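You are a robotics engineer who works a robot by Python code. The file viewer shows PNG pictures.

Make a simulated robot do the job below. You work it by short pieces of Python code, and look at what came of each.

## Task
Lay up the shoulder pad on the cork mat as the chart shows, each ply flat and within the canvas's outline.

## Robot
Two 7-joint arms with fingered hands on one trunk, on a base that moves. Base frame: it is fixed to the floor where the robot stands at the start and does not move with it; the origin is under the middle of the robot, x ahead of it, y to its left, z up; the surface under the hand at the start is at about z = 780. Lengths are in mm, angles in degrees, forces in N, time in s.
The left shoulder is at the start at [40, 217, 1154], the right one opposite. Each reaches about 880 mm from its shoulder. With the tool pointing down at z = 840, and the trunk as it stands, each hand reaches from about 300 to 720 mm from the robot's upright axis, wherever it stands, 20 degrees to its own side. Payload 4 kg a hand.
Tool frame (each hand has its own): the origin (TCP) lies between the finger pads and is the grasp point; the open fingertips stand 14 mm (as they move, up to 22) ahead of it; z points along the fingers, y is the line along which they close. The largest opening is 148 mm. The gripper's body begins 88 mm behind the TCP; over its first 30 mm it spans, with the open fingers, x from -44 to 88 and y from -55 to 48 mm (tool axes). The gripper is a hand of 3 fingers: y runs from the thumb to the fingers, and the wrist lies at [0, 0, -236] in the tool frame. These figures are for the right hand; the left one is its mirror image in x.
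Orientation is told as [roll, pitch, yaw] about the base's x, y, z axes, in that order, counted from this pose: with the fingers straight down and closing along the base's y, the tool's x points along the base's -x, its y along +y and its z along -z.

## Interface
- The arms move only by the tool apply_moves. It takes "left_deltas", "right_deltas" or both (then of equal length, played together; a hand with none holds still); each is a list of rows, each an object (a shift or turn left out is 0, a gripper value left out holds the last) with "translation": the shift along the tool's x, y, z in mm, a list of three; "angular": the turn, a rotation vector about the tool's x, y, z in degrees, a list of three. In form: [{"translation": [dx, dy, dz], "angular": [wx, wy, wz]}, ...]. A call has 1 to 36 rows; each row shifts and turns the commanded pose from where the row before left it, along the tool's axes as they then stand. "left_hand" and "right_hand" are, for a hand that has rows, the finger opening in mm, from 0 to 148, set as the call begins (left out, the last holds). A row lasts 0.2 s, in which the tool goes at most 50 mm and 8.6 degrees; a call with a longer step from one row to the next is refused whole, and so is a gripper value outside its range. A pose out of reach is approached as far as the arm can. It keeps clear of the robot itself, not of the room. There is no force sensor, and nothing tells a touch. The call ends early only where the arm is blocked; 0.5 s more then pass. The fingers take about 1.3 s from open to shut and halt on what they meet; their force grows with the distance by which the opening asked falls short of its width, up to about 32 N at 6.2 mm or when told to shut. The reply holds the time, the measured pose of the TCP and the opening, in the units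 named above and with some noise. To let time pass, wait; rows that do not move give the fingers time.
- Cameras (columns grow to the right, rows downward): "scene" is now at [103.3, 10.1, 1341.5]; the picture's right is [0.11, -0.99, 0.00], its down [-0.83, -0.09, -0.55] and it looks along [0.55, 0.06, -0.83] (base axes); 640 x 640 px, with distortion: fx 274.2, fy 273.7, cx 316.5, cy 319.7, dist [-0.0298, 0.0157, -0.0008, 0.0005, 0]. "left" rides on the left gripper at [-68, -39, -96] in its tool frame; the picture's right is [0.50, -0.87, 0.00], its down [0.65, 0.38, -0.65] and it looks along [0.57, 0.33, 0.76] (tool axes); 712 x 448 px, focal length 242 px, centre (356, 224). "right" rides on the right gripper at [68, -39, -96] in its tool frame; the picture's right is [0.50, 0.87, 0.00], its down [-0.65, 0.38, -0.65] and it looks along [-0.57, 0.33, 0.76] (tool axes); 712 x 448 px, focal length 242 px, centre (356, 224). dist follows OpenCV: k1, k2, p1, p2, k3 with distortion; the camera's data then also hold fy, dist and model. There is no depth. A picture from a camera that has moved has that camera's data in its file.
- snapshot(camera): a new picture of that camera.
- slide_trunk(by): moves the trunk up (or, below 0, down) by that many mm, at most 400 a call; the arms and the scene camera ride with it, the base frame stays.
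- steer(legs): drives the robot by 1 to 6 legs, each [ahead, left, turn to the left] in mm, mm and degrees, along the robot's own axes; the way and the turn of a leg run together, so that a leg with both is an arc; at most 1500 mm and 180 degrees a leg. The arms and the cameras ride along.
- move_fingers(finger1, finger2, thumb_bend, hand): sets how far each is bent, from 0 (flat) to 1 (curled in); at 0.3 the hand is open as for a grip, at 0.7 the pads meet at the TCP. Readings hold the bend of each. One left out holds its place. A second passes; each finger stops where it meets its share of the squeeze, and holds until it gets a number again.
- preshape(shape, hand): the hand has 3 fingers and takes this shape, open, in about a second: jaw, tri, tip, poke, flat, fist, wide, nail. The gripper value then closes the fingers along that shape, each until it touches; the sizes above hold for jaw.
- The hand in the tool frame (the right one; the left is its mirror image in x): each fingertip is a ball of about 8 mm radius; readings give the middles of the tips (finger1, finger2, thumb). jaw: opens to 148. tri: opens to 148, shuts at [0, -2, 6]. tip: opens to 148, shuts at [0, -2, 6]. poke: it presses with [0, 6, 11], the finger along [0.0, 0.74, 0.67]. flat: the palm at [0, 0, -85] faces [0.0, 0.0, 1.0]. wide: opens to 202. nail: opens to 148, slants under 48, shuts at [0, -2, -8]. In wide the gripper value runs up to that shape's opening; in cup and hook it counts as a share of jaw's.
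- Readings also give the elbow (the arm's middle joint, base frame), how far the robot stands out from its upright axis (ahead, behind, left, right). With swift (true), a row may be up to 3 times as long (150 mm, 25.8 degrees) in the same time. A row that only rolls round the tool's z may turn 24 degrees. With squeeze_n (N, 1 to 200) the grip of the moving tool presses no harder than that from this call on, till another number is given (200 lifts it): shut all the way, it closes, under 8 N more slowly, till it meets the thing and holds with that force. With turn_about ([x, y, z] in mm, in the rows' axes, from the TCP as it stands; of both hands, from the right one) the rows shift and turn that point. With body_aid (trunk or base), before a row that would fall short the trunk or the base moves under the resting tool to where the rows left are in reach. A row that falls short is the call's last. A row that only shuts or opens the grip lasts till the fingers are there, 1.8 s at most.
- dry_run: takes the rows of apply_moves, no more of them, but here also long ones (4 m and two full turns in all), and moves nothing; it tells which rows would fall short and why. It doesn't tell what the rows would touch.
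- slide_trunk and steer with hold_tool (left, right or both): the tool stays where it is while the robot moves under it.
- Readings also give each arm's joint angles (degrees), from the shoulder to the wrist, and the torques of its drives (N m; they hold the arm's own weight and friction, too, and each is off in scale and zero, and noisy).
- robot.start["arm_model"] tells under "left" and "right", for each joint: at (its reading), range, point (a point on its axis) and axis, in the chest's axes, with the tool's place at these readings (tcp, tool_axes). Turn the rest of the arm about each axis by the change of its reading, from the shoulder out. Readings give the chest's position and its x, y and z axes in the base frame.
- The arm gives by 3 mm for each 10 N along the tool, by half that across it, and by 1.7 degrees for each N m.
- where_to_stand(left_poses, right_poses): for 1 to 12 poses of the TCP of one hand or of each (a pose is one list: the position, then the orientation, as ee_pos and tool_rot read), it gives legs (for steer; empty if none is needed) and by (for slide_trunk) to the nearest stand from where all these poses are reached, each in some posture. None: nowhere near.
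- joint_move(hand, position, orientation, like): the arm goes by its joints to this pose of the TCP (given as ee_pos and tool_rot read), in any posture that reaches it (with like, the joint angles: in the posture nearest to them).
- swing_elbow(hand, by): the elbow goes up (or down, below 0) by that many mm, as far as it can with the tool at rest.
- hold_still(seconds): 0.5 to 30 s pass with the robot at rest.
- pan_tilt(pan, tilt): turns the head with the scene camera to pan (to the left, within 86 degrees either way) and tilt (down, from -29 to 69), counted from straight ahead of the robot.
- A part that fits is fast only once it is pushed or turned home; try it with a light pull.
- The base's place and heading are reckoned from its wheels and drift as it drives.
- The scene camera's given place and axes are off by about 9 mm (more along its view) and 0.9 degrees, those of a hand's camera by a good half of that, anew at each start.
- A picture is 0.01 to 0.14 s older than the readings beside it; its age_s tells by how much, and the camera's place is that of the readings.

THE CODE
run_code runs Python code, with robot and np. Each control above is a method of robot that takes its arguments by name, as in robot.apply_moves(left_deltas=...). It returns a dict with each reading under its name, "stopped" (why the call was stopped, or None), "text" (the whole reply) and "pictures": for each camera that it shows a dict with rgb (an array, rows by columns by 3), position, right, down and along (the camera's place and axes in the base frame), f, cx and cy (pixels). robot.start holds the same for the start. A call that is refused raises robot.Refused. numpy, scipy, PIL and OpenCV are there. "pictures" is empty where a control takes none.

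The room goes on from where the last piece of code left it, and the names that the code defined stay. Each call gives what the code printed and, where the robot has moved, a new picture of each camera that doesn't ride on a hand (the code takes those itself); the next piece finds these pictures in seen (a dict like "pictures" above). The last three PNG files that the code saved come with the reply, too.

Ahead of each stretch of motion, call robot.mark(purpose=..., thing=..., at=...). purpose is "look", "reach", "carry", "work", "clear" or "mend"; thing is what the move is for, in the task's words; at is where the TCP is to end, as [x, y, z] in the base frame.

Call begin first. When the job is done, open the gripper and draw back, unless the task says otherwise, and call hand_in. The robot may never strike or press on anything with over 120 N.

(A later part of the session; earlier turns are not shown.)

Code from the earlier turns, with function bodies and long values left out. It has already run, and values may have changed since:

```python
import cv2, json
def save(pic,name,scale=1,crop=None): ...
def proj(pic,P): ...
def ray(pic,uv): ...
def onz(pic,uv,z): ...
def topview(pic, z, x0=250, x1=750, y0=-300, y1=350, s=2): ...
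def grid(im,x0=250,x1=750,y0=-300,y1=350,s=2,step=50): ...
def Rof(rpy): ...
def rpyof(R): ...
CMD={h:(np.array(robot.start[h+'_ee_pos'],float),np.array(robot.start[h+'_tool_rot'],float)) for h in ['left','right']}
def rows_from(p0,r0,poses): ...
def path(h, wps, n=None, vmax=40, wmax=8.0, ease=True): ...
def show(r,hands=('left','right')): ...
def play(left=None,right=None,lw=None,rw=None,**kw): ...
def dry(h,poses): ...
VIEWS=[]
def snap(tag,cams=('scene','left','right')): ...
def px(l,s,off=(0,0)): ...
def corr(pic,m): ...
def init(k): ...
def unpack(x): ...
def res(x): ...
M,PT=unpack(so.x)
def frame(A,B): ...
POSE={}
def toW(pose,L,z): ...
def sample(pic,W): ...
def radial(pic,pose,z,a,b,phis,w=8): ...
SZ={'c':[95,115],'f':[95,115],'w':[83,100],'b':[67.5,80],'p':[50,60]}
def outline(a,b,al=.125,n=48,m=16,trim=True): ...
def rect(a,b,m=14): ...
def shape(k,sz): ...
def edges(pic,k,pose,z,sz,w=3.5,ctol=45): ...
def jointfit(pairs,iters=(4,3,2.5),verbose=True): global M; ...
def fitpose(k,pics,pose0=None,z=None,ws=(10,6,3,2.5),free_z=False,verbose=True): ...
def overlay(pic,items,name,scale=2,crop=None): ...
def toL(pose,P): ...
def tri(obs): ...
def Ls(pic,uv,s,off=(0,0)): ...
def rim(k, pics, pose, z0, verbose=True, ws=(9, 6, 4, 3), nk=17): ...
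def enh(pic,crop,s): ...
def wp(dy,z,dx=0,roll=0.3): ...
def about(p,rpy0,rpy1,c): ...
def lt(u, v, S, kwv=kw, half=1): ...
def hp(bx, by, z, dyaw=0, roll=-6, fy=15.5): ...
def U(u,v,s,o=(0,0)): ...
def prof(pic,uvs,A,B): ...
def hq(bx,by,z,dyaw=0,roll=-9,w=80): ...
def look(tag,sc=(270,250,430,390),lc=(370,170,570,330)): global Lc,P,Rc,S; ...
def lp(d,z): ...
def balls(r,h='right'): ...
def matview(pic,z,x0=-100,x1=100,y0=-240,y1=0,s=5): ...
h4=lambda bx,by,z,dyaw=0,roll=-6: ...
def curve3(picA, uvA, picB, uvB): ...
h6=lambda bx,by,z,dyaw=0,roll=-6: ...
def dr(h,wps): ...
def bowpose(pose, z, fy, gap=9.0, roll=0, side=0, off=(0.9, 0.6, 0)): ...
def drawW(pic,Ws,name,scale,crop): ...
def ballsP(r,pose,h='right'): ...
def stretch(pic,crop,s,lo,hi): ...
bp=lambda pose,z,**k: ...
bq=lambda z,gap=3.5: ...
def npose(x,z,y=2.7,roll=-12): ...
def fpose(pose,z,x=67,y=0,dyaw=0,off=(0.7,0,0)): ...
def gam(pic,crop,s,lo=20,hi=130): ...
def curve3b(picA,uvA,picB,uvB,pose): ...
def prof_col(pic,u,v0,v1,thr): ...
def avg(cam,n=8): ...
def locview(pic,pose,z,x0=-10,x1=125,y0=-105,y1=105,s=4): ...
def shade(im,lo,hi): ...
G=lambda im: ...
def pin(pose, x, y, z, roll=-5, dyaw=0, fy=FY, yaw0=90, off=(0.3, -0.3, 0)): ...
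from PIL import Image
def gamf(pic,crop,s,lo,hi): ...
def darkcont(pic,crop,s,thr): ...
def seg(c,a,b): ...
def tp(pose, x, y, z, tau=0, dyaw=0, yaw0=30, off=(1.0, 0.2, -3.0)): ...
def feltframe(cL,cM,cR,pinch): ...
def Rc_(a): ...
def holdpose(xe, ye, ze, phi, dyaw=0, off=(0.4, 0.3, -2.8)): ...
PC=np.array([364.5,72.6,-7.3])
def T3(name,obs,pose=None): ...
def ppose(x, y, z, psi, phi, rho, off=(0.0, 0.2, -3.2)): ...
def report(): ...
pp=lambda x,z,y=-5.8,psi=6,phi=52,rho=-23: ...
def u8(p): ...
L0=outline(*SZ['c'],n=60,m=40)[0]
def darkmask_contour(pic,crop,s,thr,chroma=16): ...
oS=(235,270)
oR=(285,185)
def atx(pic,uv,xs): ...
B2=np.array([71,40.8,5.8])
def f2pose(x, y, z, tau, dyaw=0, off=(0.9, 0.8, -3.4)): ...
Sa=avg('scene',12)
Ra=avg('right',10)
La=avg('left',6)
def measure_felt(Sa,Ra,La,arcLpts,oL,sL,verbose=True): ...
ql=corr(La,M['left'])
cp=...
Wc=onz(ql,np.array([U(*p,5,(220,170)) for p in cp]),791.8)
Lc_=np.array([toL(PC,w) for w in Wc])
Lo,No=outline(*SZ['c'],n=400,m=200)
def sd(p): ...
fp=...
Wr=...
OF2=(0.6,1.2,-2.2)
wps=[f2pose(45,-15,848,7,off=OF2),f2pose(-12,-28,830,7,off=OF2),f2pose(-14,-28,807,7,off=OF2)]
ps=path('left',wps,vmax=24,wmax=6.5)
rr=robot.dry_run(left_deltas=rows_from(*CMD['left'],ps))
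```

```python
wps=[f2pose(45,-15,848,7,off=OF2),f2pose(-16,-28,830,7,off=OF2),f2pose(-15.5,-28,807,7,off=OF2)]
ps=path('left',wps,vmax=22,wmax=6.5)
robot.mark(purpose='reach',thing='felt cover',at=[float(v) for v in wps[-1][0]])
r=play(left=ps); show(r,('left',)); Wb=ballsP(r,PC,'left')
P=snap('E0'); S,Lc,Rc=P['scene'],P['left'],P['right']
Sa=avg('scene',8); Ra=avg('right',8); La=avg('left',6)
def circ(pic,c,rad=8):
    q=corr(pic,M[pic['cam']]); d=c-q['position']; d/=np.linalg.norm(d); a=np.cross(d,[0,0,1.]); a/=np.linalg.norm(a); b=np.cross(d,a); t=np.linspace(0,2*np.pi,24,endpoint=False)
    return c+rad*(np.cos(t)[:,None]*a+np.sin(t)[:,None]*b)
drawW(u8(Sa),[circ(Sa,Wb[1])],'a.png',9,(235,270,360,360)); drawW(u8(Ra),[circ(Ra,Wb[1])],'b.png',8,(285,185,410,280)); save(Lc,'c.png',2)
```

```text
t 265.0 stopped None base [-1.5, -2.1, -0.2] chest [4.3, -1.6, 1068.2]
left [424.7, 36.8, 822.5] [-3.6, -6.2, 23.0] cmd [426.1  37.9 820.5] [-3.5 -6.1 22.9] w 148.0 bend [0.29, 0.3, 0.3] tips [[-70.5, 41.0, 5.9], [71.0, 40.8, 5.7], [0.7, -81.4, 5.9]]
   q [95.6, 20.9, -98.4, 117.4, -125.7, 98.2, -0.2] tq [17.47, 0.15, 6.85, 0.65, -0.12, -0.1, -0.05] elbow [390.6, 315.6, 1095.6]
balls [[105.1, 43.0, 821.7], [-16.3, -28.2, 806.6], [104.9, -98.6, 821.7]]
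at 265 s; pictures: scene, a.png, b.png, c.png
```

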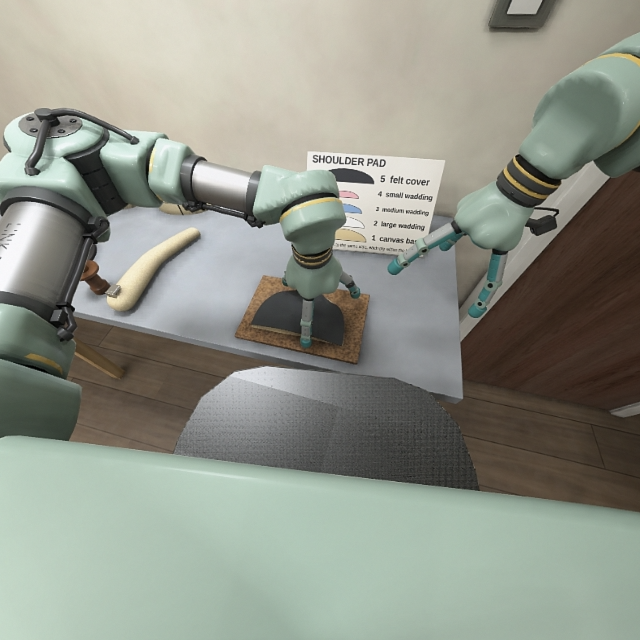

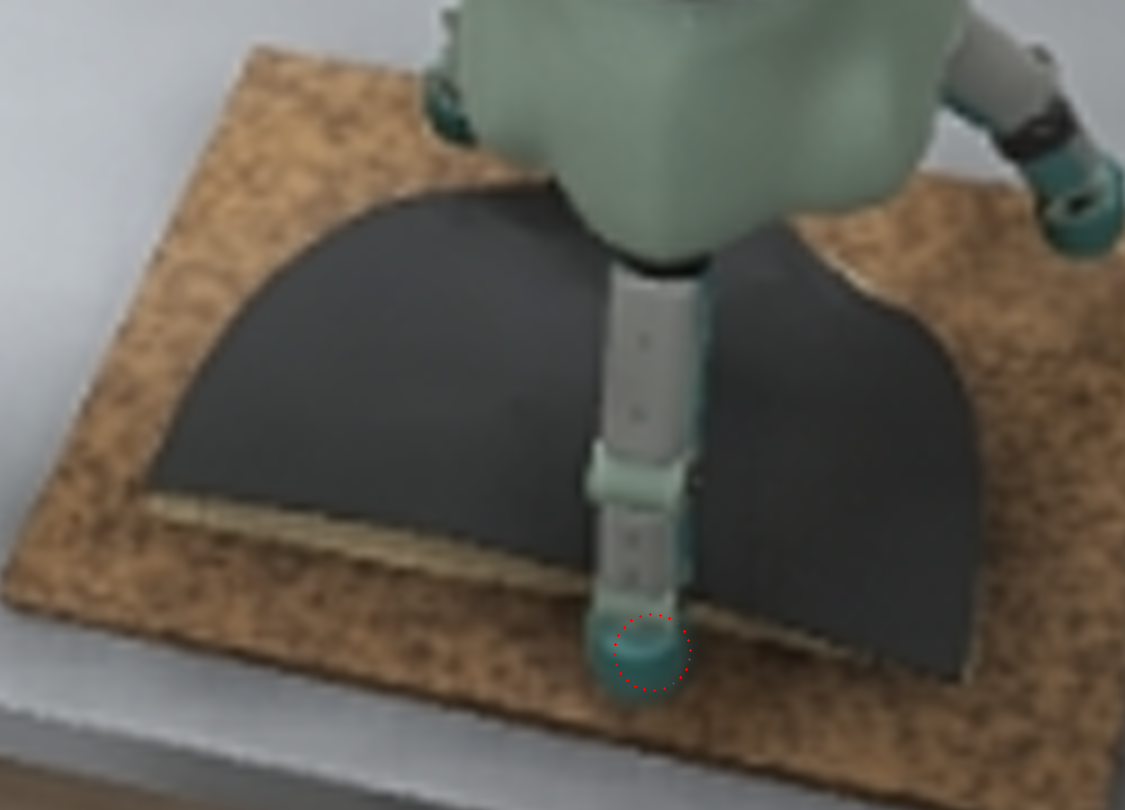

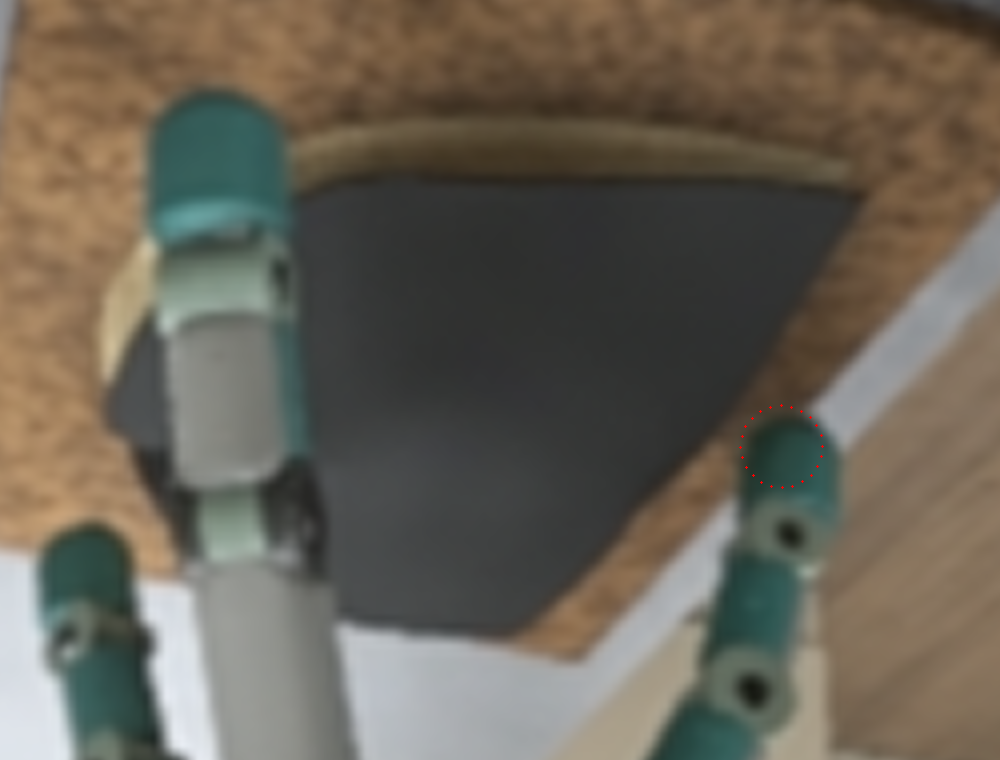

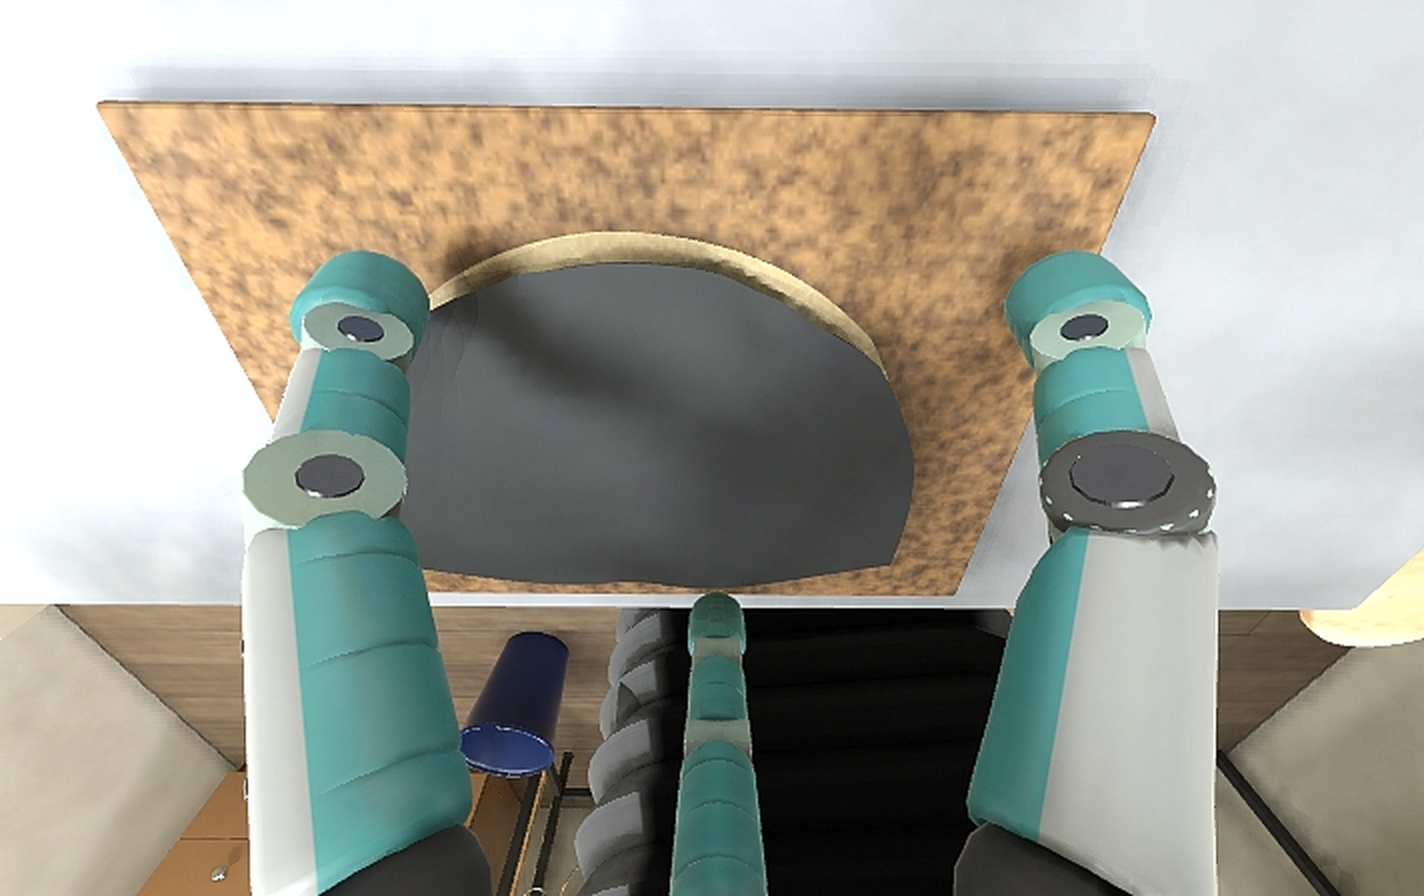

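```python
a=f2pose(-5.5,-28,807,7,off=OF2)
robot.mark(purpose='work',thing='felt cover',at=[float(v) for v in a[0]])
r=play(left=path('left',[a],n=4)); show(r,('left',)); Wb=ballsP(r,PC,'left')
P=snap('E1'); S,Lc,Rc=P['scene'],P['left'],P['right']
Sb=avg('scene',8); Rb=avg('right',8); Lb=avg('left',6)
drawW(u8(Sb),[Wr],'a.png',9,(235,270,360,360)); drawW(u8(Rb),[Wr],'b.png',8,(285,185,410,280)); save(Lc,'c.png',2)
```

```text
t 266.1 stopped None base [-1.5, -2.1, -0.2] chest [4.4, -1.6, 1068.2]
left [434.5, 37.0, 824.5] [-3.6, -6.1, 22.9] cmd [436.   36.7 820.5] [-3.5 -6.1 22.9] w 148.0 bend [0.29, 0.3, 0.3] tips [[-70.5, 41.0, 5.9], [71.0, 40.8, 5.7], [0.7, -81.4, 5.9]]
   q [95.6, 20.7, -98.6, 115.2, -125.2, 97.7, -2.0] tq [17.67, -0.65, 6.95, 0.31, -0.12, -0.06, -0.05] elbow [390.5, 316.1, 1099.3]
balls [[114.9, 44.3, 823.6], [-6.6, -26.6, 808.8], [114.5, -97.3, 823.7]]
at 266 s; pictures: scene, a.png, b.png, c.png
```

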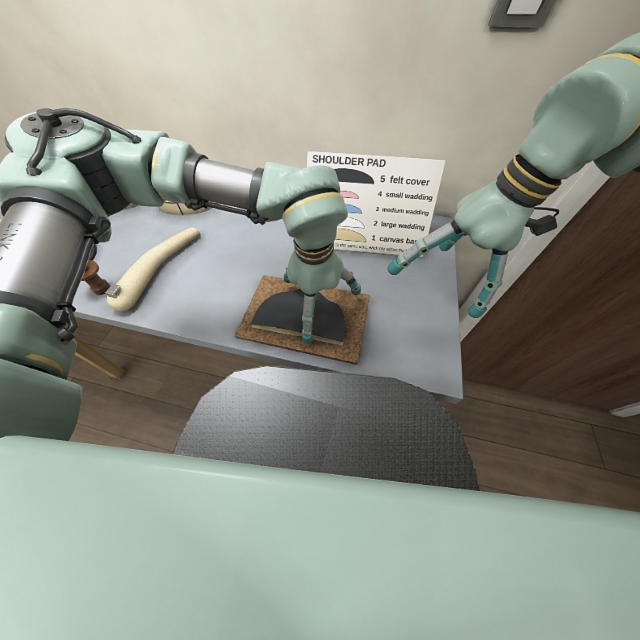

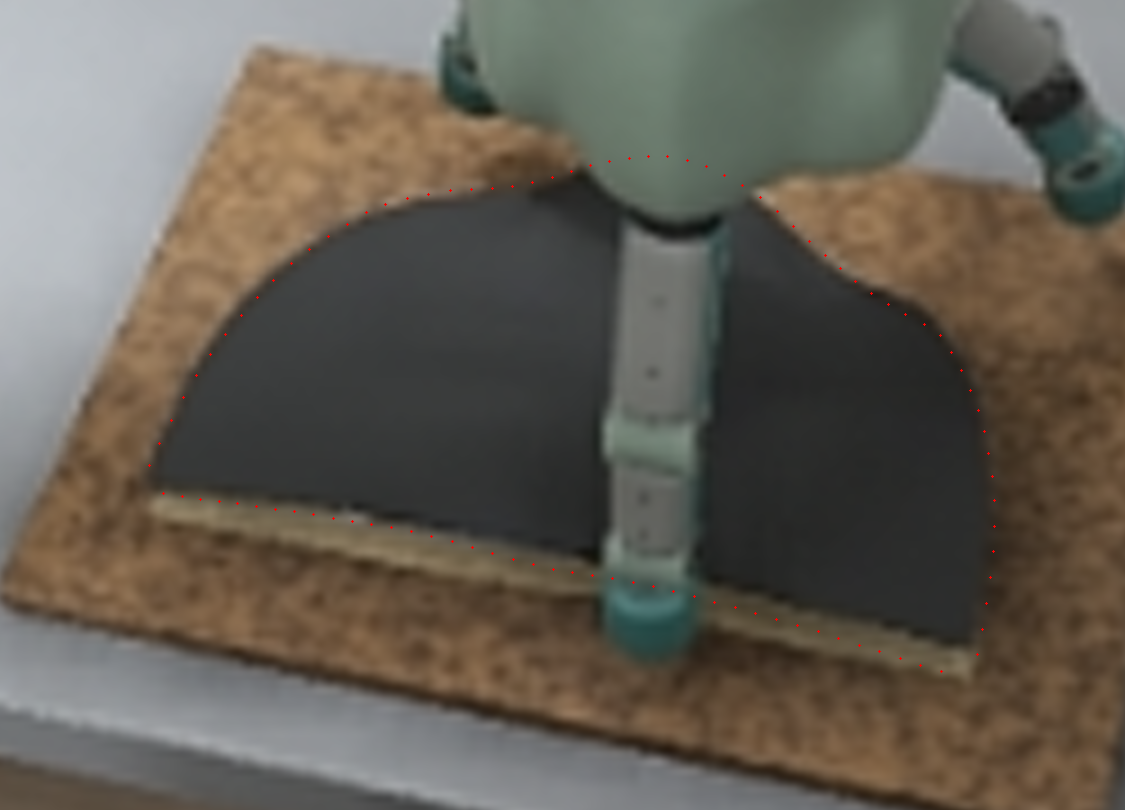

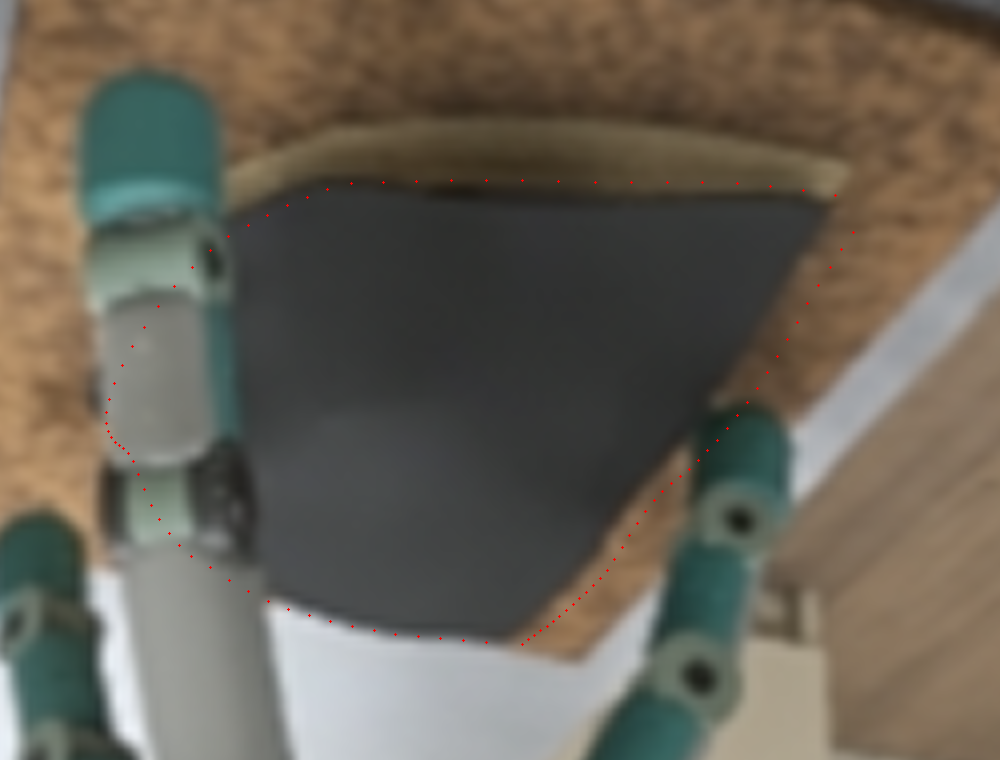

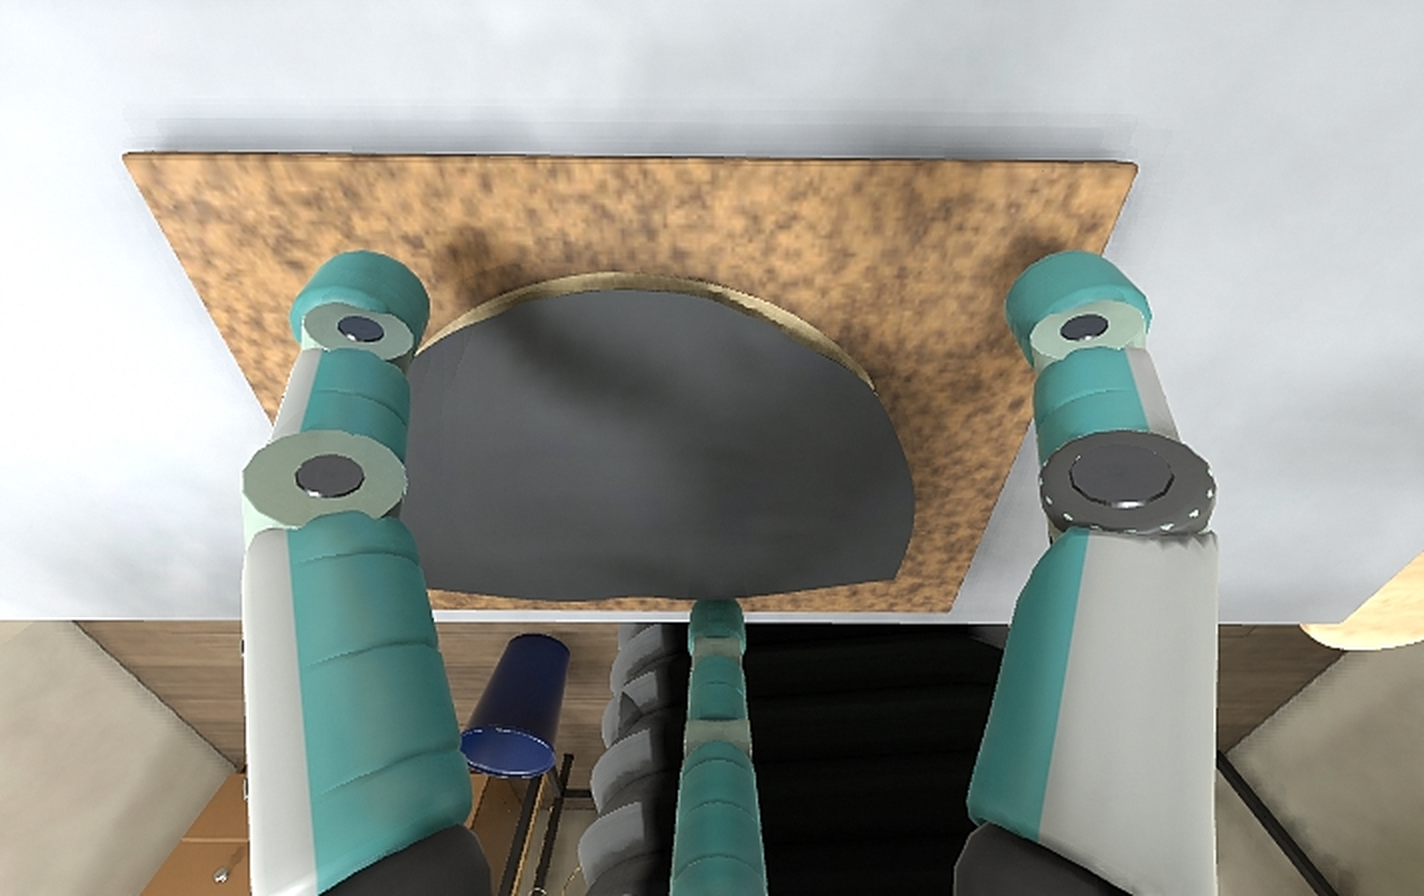

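```python
wps=[f2pose(-15,-27,811,7,off=OF2),f2pose(-14,-20,850,5,dyaw=5,off=OF2),(np.array([450.,130,925]),np.array([0,0,55.])),(np.array([465.,215,950]),np.array([0,0,85.]))]
ps=[wps[0]]
CM=CMD['left']; CMD['left']=wps[0]; ps+=path('left',wps[1:],vmax=30,wmax=7); CMD['left']=CM
rr=robot.dry_run(left_deltas=rows_from(*CMD['left'],ps)); print(len(ps),rr['text'][:300])
if rr['text'].startswith('every'):
    robot.mark(purpose='clear',thing='felt cover',at=[465,215,950])
    r=play(left=ps); show(r)
    P=snap('F0'); S,Lc,Rc=P['scene'],P['left'],P['right']
    Sa=avg('scene',12); Ra=avg('right',10); La=avg('left',6)
    drawW(u8(Sa),[toW(PC,L0,791.8)],'a.png',9,(235,270,360,360)); drawW(u8(Ra),[toW(PC,L0,791.8)],'b.png',8,(285,185,410,280)); save(Lc,'c.png',2)
```

```text
11 every row is in reach
left fingertips at the last pose, as now bent (base frame): [[429.0, 289.0, 946.0], [417.0, 147.0, 946.0], [546.0, 207.0, 947.0]]
t 269.4 stopped None base [-1.5, -2.1, -0.2] chest [4.6, -1.2, 1067.1]
left [464.1, 213.8, 951.7] [-0.2, 0.1, 85.1] cmd [465. 215. 950.] [ 0.  0. 85.] w 148.0 bend [0.29, 0.3, 0.3] tips [[-70.5, 41.0, 5.9], [71.0, 40.8, 5.7], [0.7, -81.4, 5.9]]
   q [108.7, 44.0, -93.4, 107.1, -113.5, 116.5, 19.5] tq [16.32, -2.65, 7.04, -0.38, -0.01, -0.03, 0.01] elbow [305.8, 447.4, 1155.9]
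right [431.2, -169.2, 932.4] [4.7, -14.3, 71.2] cmd [ 432. -170.  930.] [  4.7 -14.2  71.4] w 147.1 bend [0.3, 0.3, 0.3] tips [[70.9, 40.4, 6.4], [-71.4, 40.5, 5.9], [-0.4, -82.0, 5.8]]
   q [95.4, 48.6, -78.8, 116.3, -108.7, 106.6, 53.8] tq [16.06, -0.74, 8.62, 0.26, 0.07, -0.33, 0.16] elbow [303.7, -470.5, 1098.2]
at 269 s; pictures: scene, a.png, b.png, c.png
```

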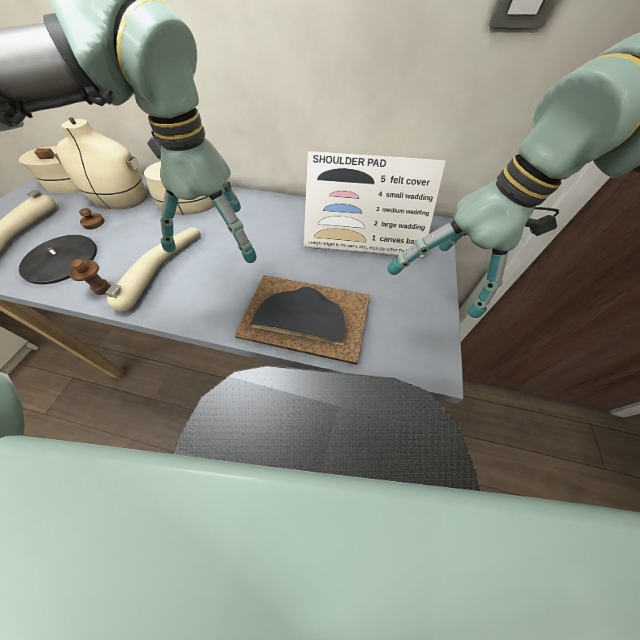

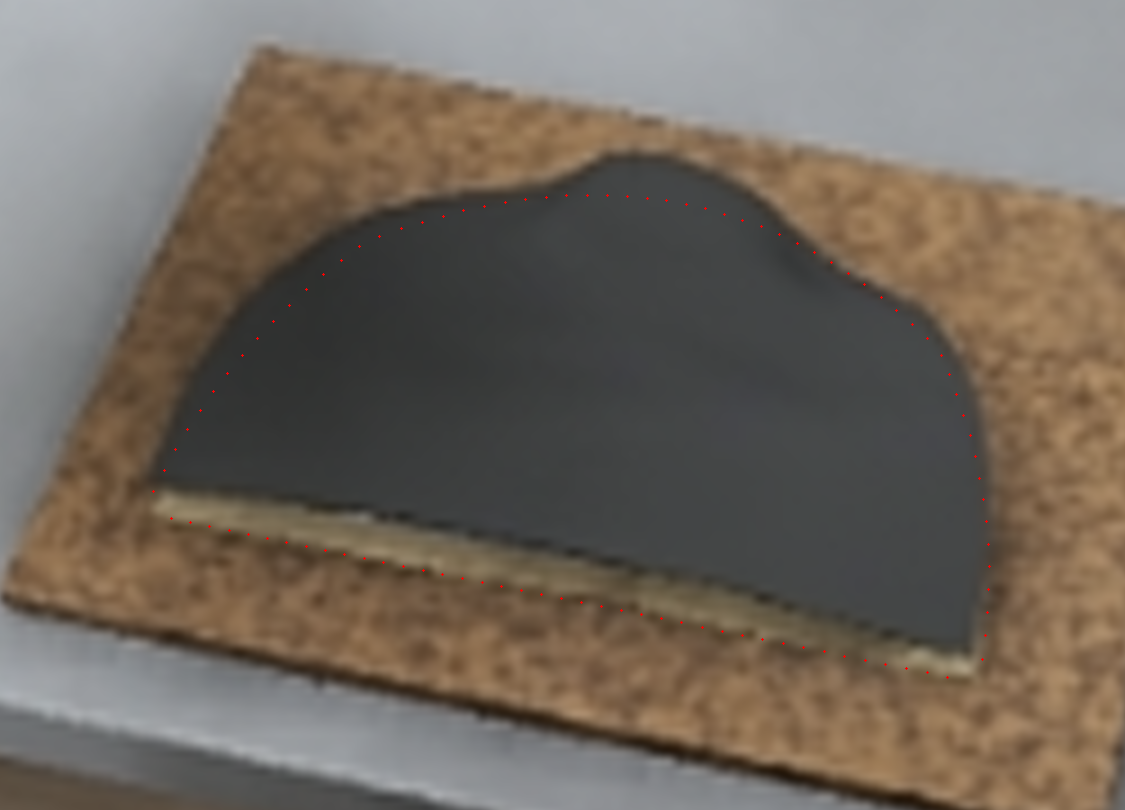

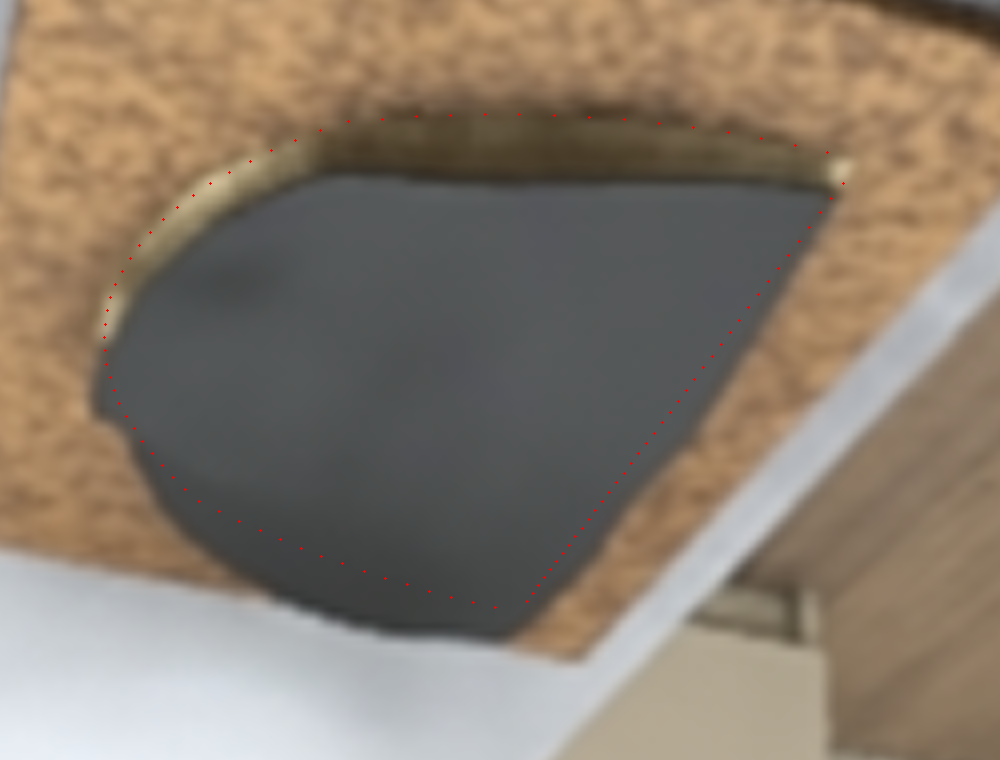

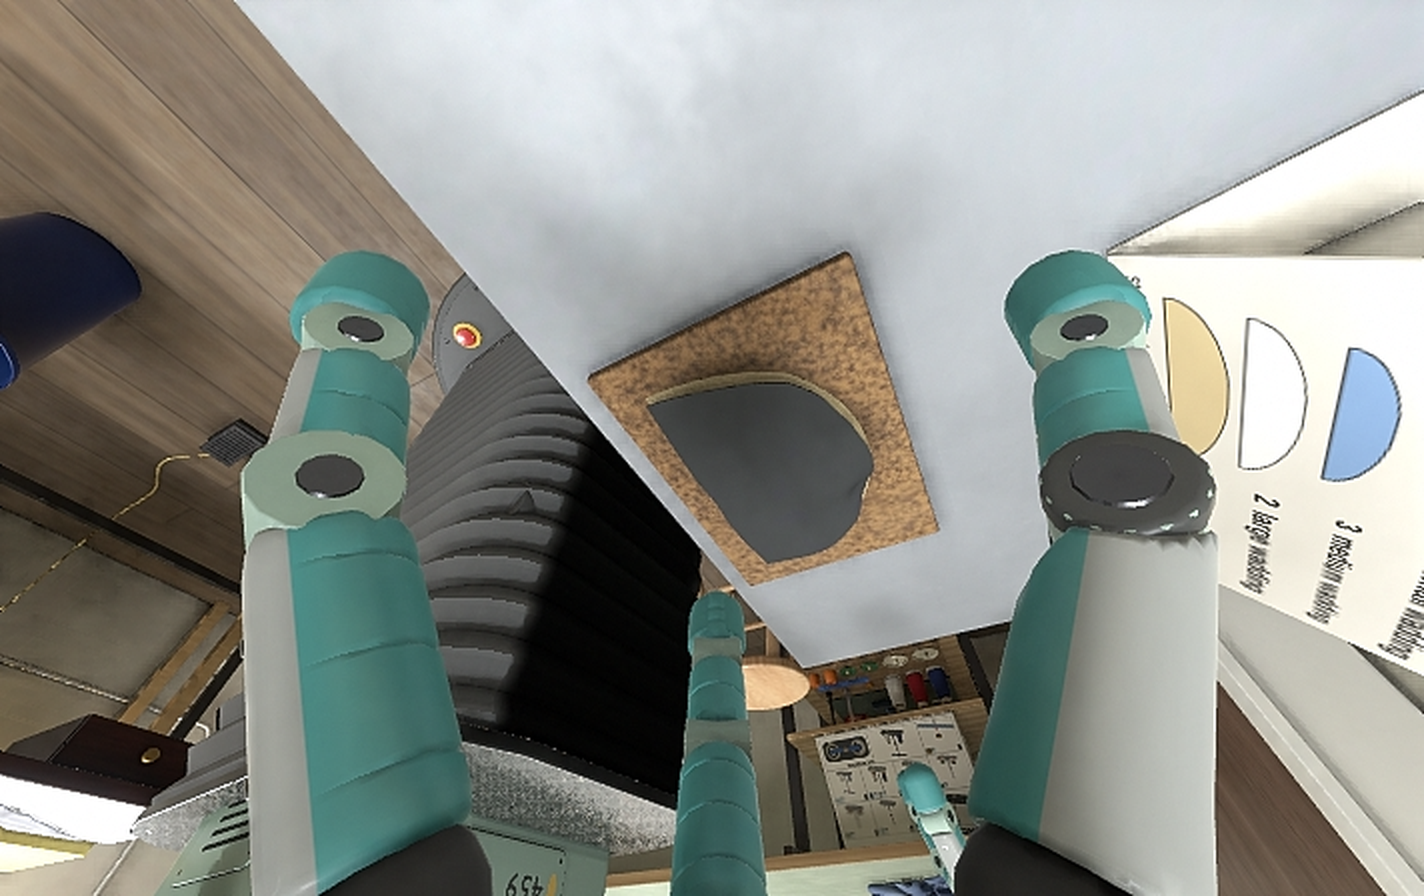

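```python
Wr=rim('f',[u8(Sa),u8(Ra),u8(La)],np.array([*toW(PC,[2,0],0)[:2],PC[2]]),804,ws=(7,5,3,3))
Lr=np.array([toL(PC,w) for w in Wr]); print('outside the canvas by: arc',np.round([sd(p) for p in Lr[:60:3]],1)); print('edge',np.round([sd(p) for p in Lr[60::3]],1))
ar=lambda L:.5*abs(np.sum(L[:,0]*np.roll(L[:,1],-1)-L[:,1]*np.roll(L[:,0],-1)))
print('area ratio',ar(Lr)/ar(outline(*SZ['f'],n=60,m=40)[0]))
fitpose('m',[u8(Sa),u8(Ra),u8(La)],POSE['m'],790.4)
drawW(u8(La),[Wr],'a.png',8,(310,175,450,295))
first=[v for v in VIEWS if v['cam']=='scene'][0]
im=np.concatenate([cv2.resize(first['rgb'][100:400,0:480],None,fx=2,fy=2),cv2.resize(S['rgb'][100:400,0:480],None,fx=2,fy=2)],0); Image.fromarray(im).save('b.png')
save(u8(Sa),'c.png',12,(245,310,350,350))
```

```text
arc  y [-95 -93 -89 -84 -77 -67 -54 -41 -27 -12   2  17  31  45  59  71  79  86  91  94]
     z [800.4 802.9 806.5 807.7 805.9 801.7 797.5 797.3 802.9 808.3 810.1 807.6 802.6 799.9 801.4 803.7 806.2 807.5 807.2 805. ]
edge y [ 88  79  70  61  52  43  34  25  16   7  -2 -11 -20 -29 -38 -47 -56 -65 -75 -84]
     z [801.3 802.5 803.9 805.2 806.3 807.2 807.6 807.5 806.9 806.1 806.2 807.8 808.5 808.1 806.8 805.2 803.6 802.1 800.5 798.9]
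outside the canvas by: arc [-1.8 -0.9  0.2  0.7  0.3 -0.3 -1.6 -1.9 -1.  -0.2 -0.5 -1.5 -2.4 -2.  -0.9 -1.  -0.1  0.1 -0.6 -1.4]
edge [-1.  -1.1 -1.3 -1.3 -1.2 -1.4 -1.6 -1.7 -1.4 -1.2 -1.1 -1.1 -1.3 -1.5]
area ratio 0.9756463216908521
m pose [420.19  60.79  -7.99] z 790.4 n [56, 49, 56] mad px 0.3 p90 0.91
at 269 s; pictures: a.png, b.png, c.png
```

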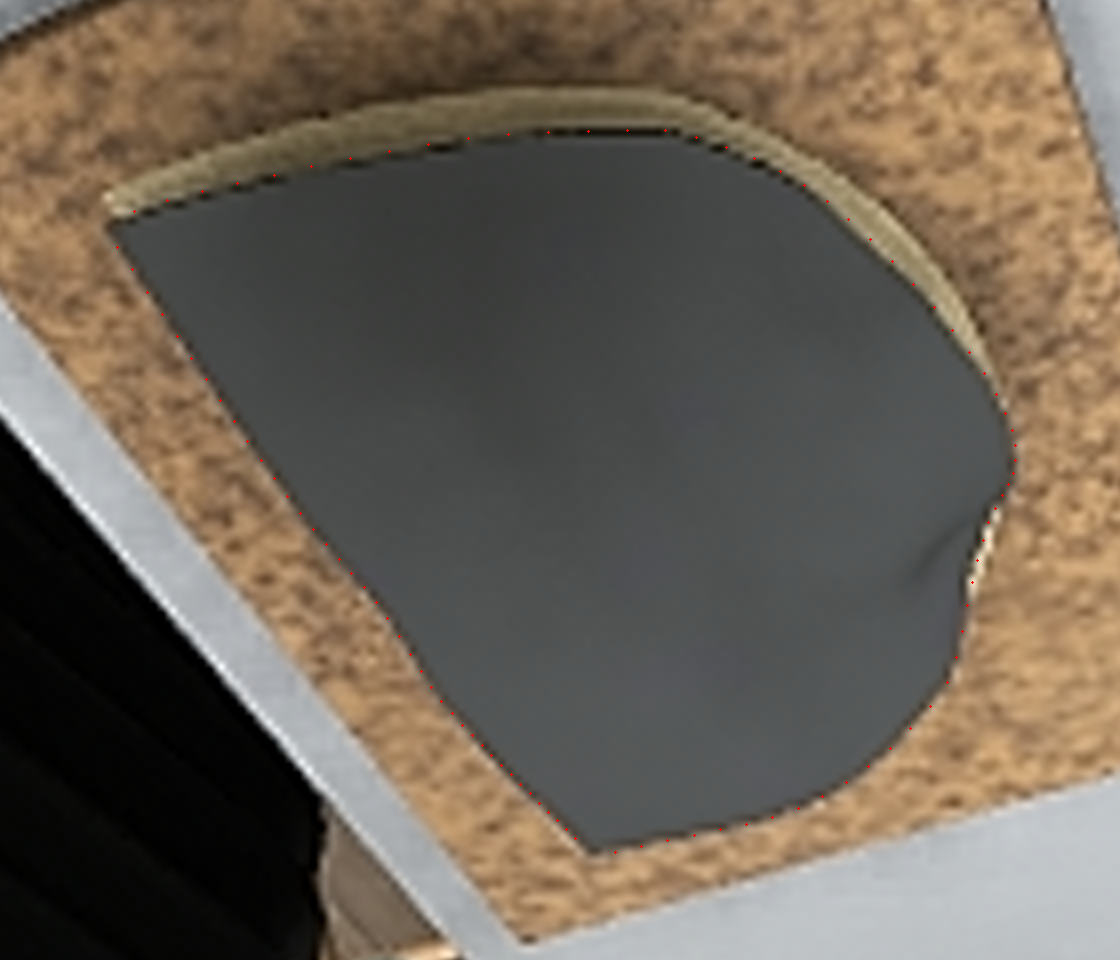

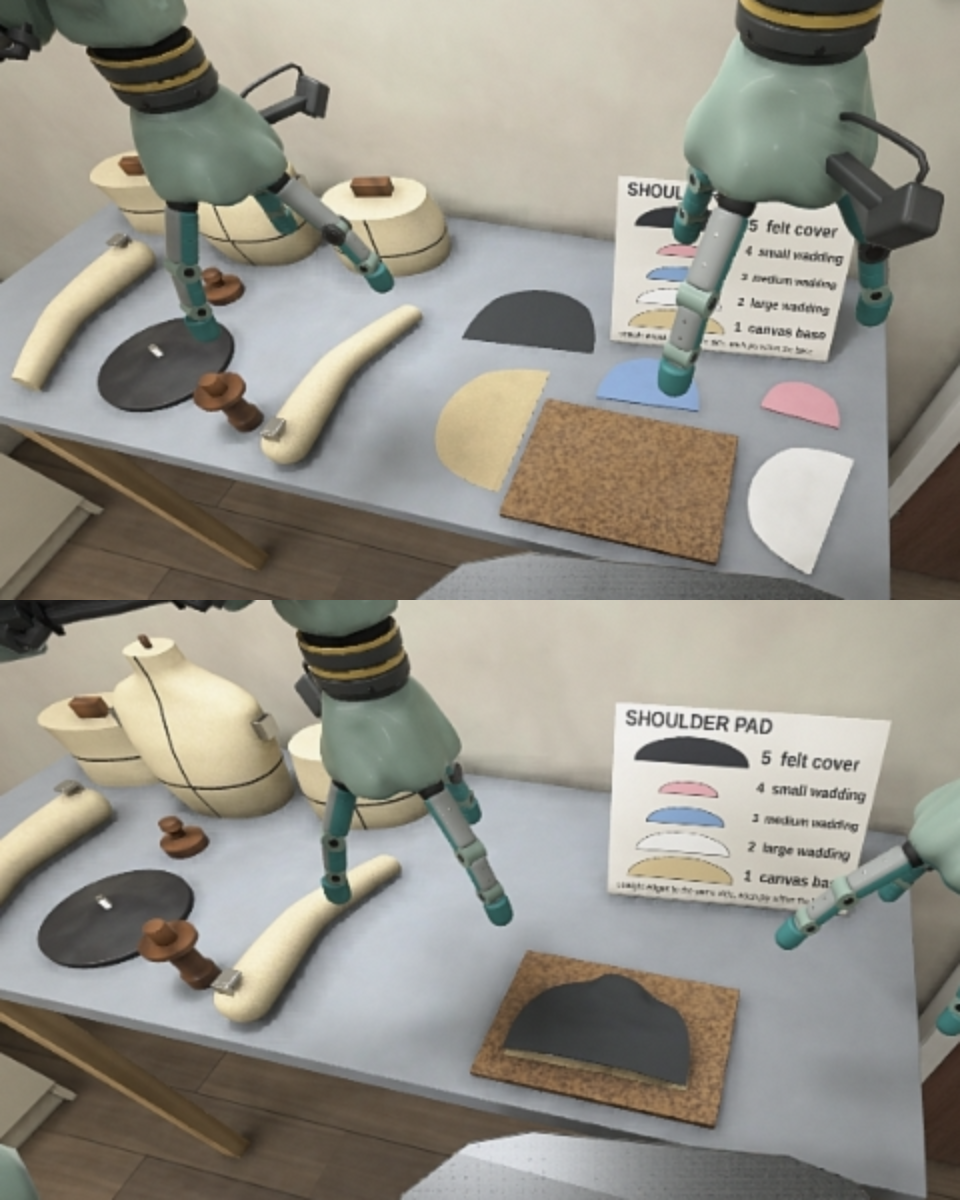

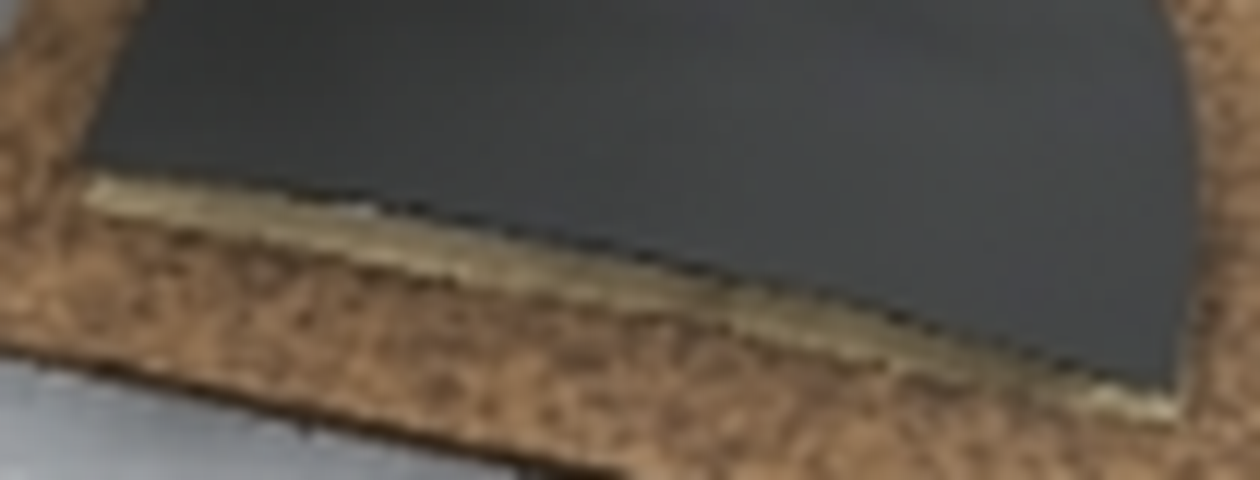

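Request:
hand_in()

```text
Handed in.
```

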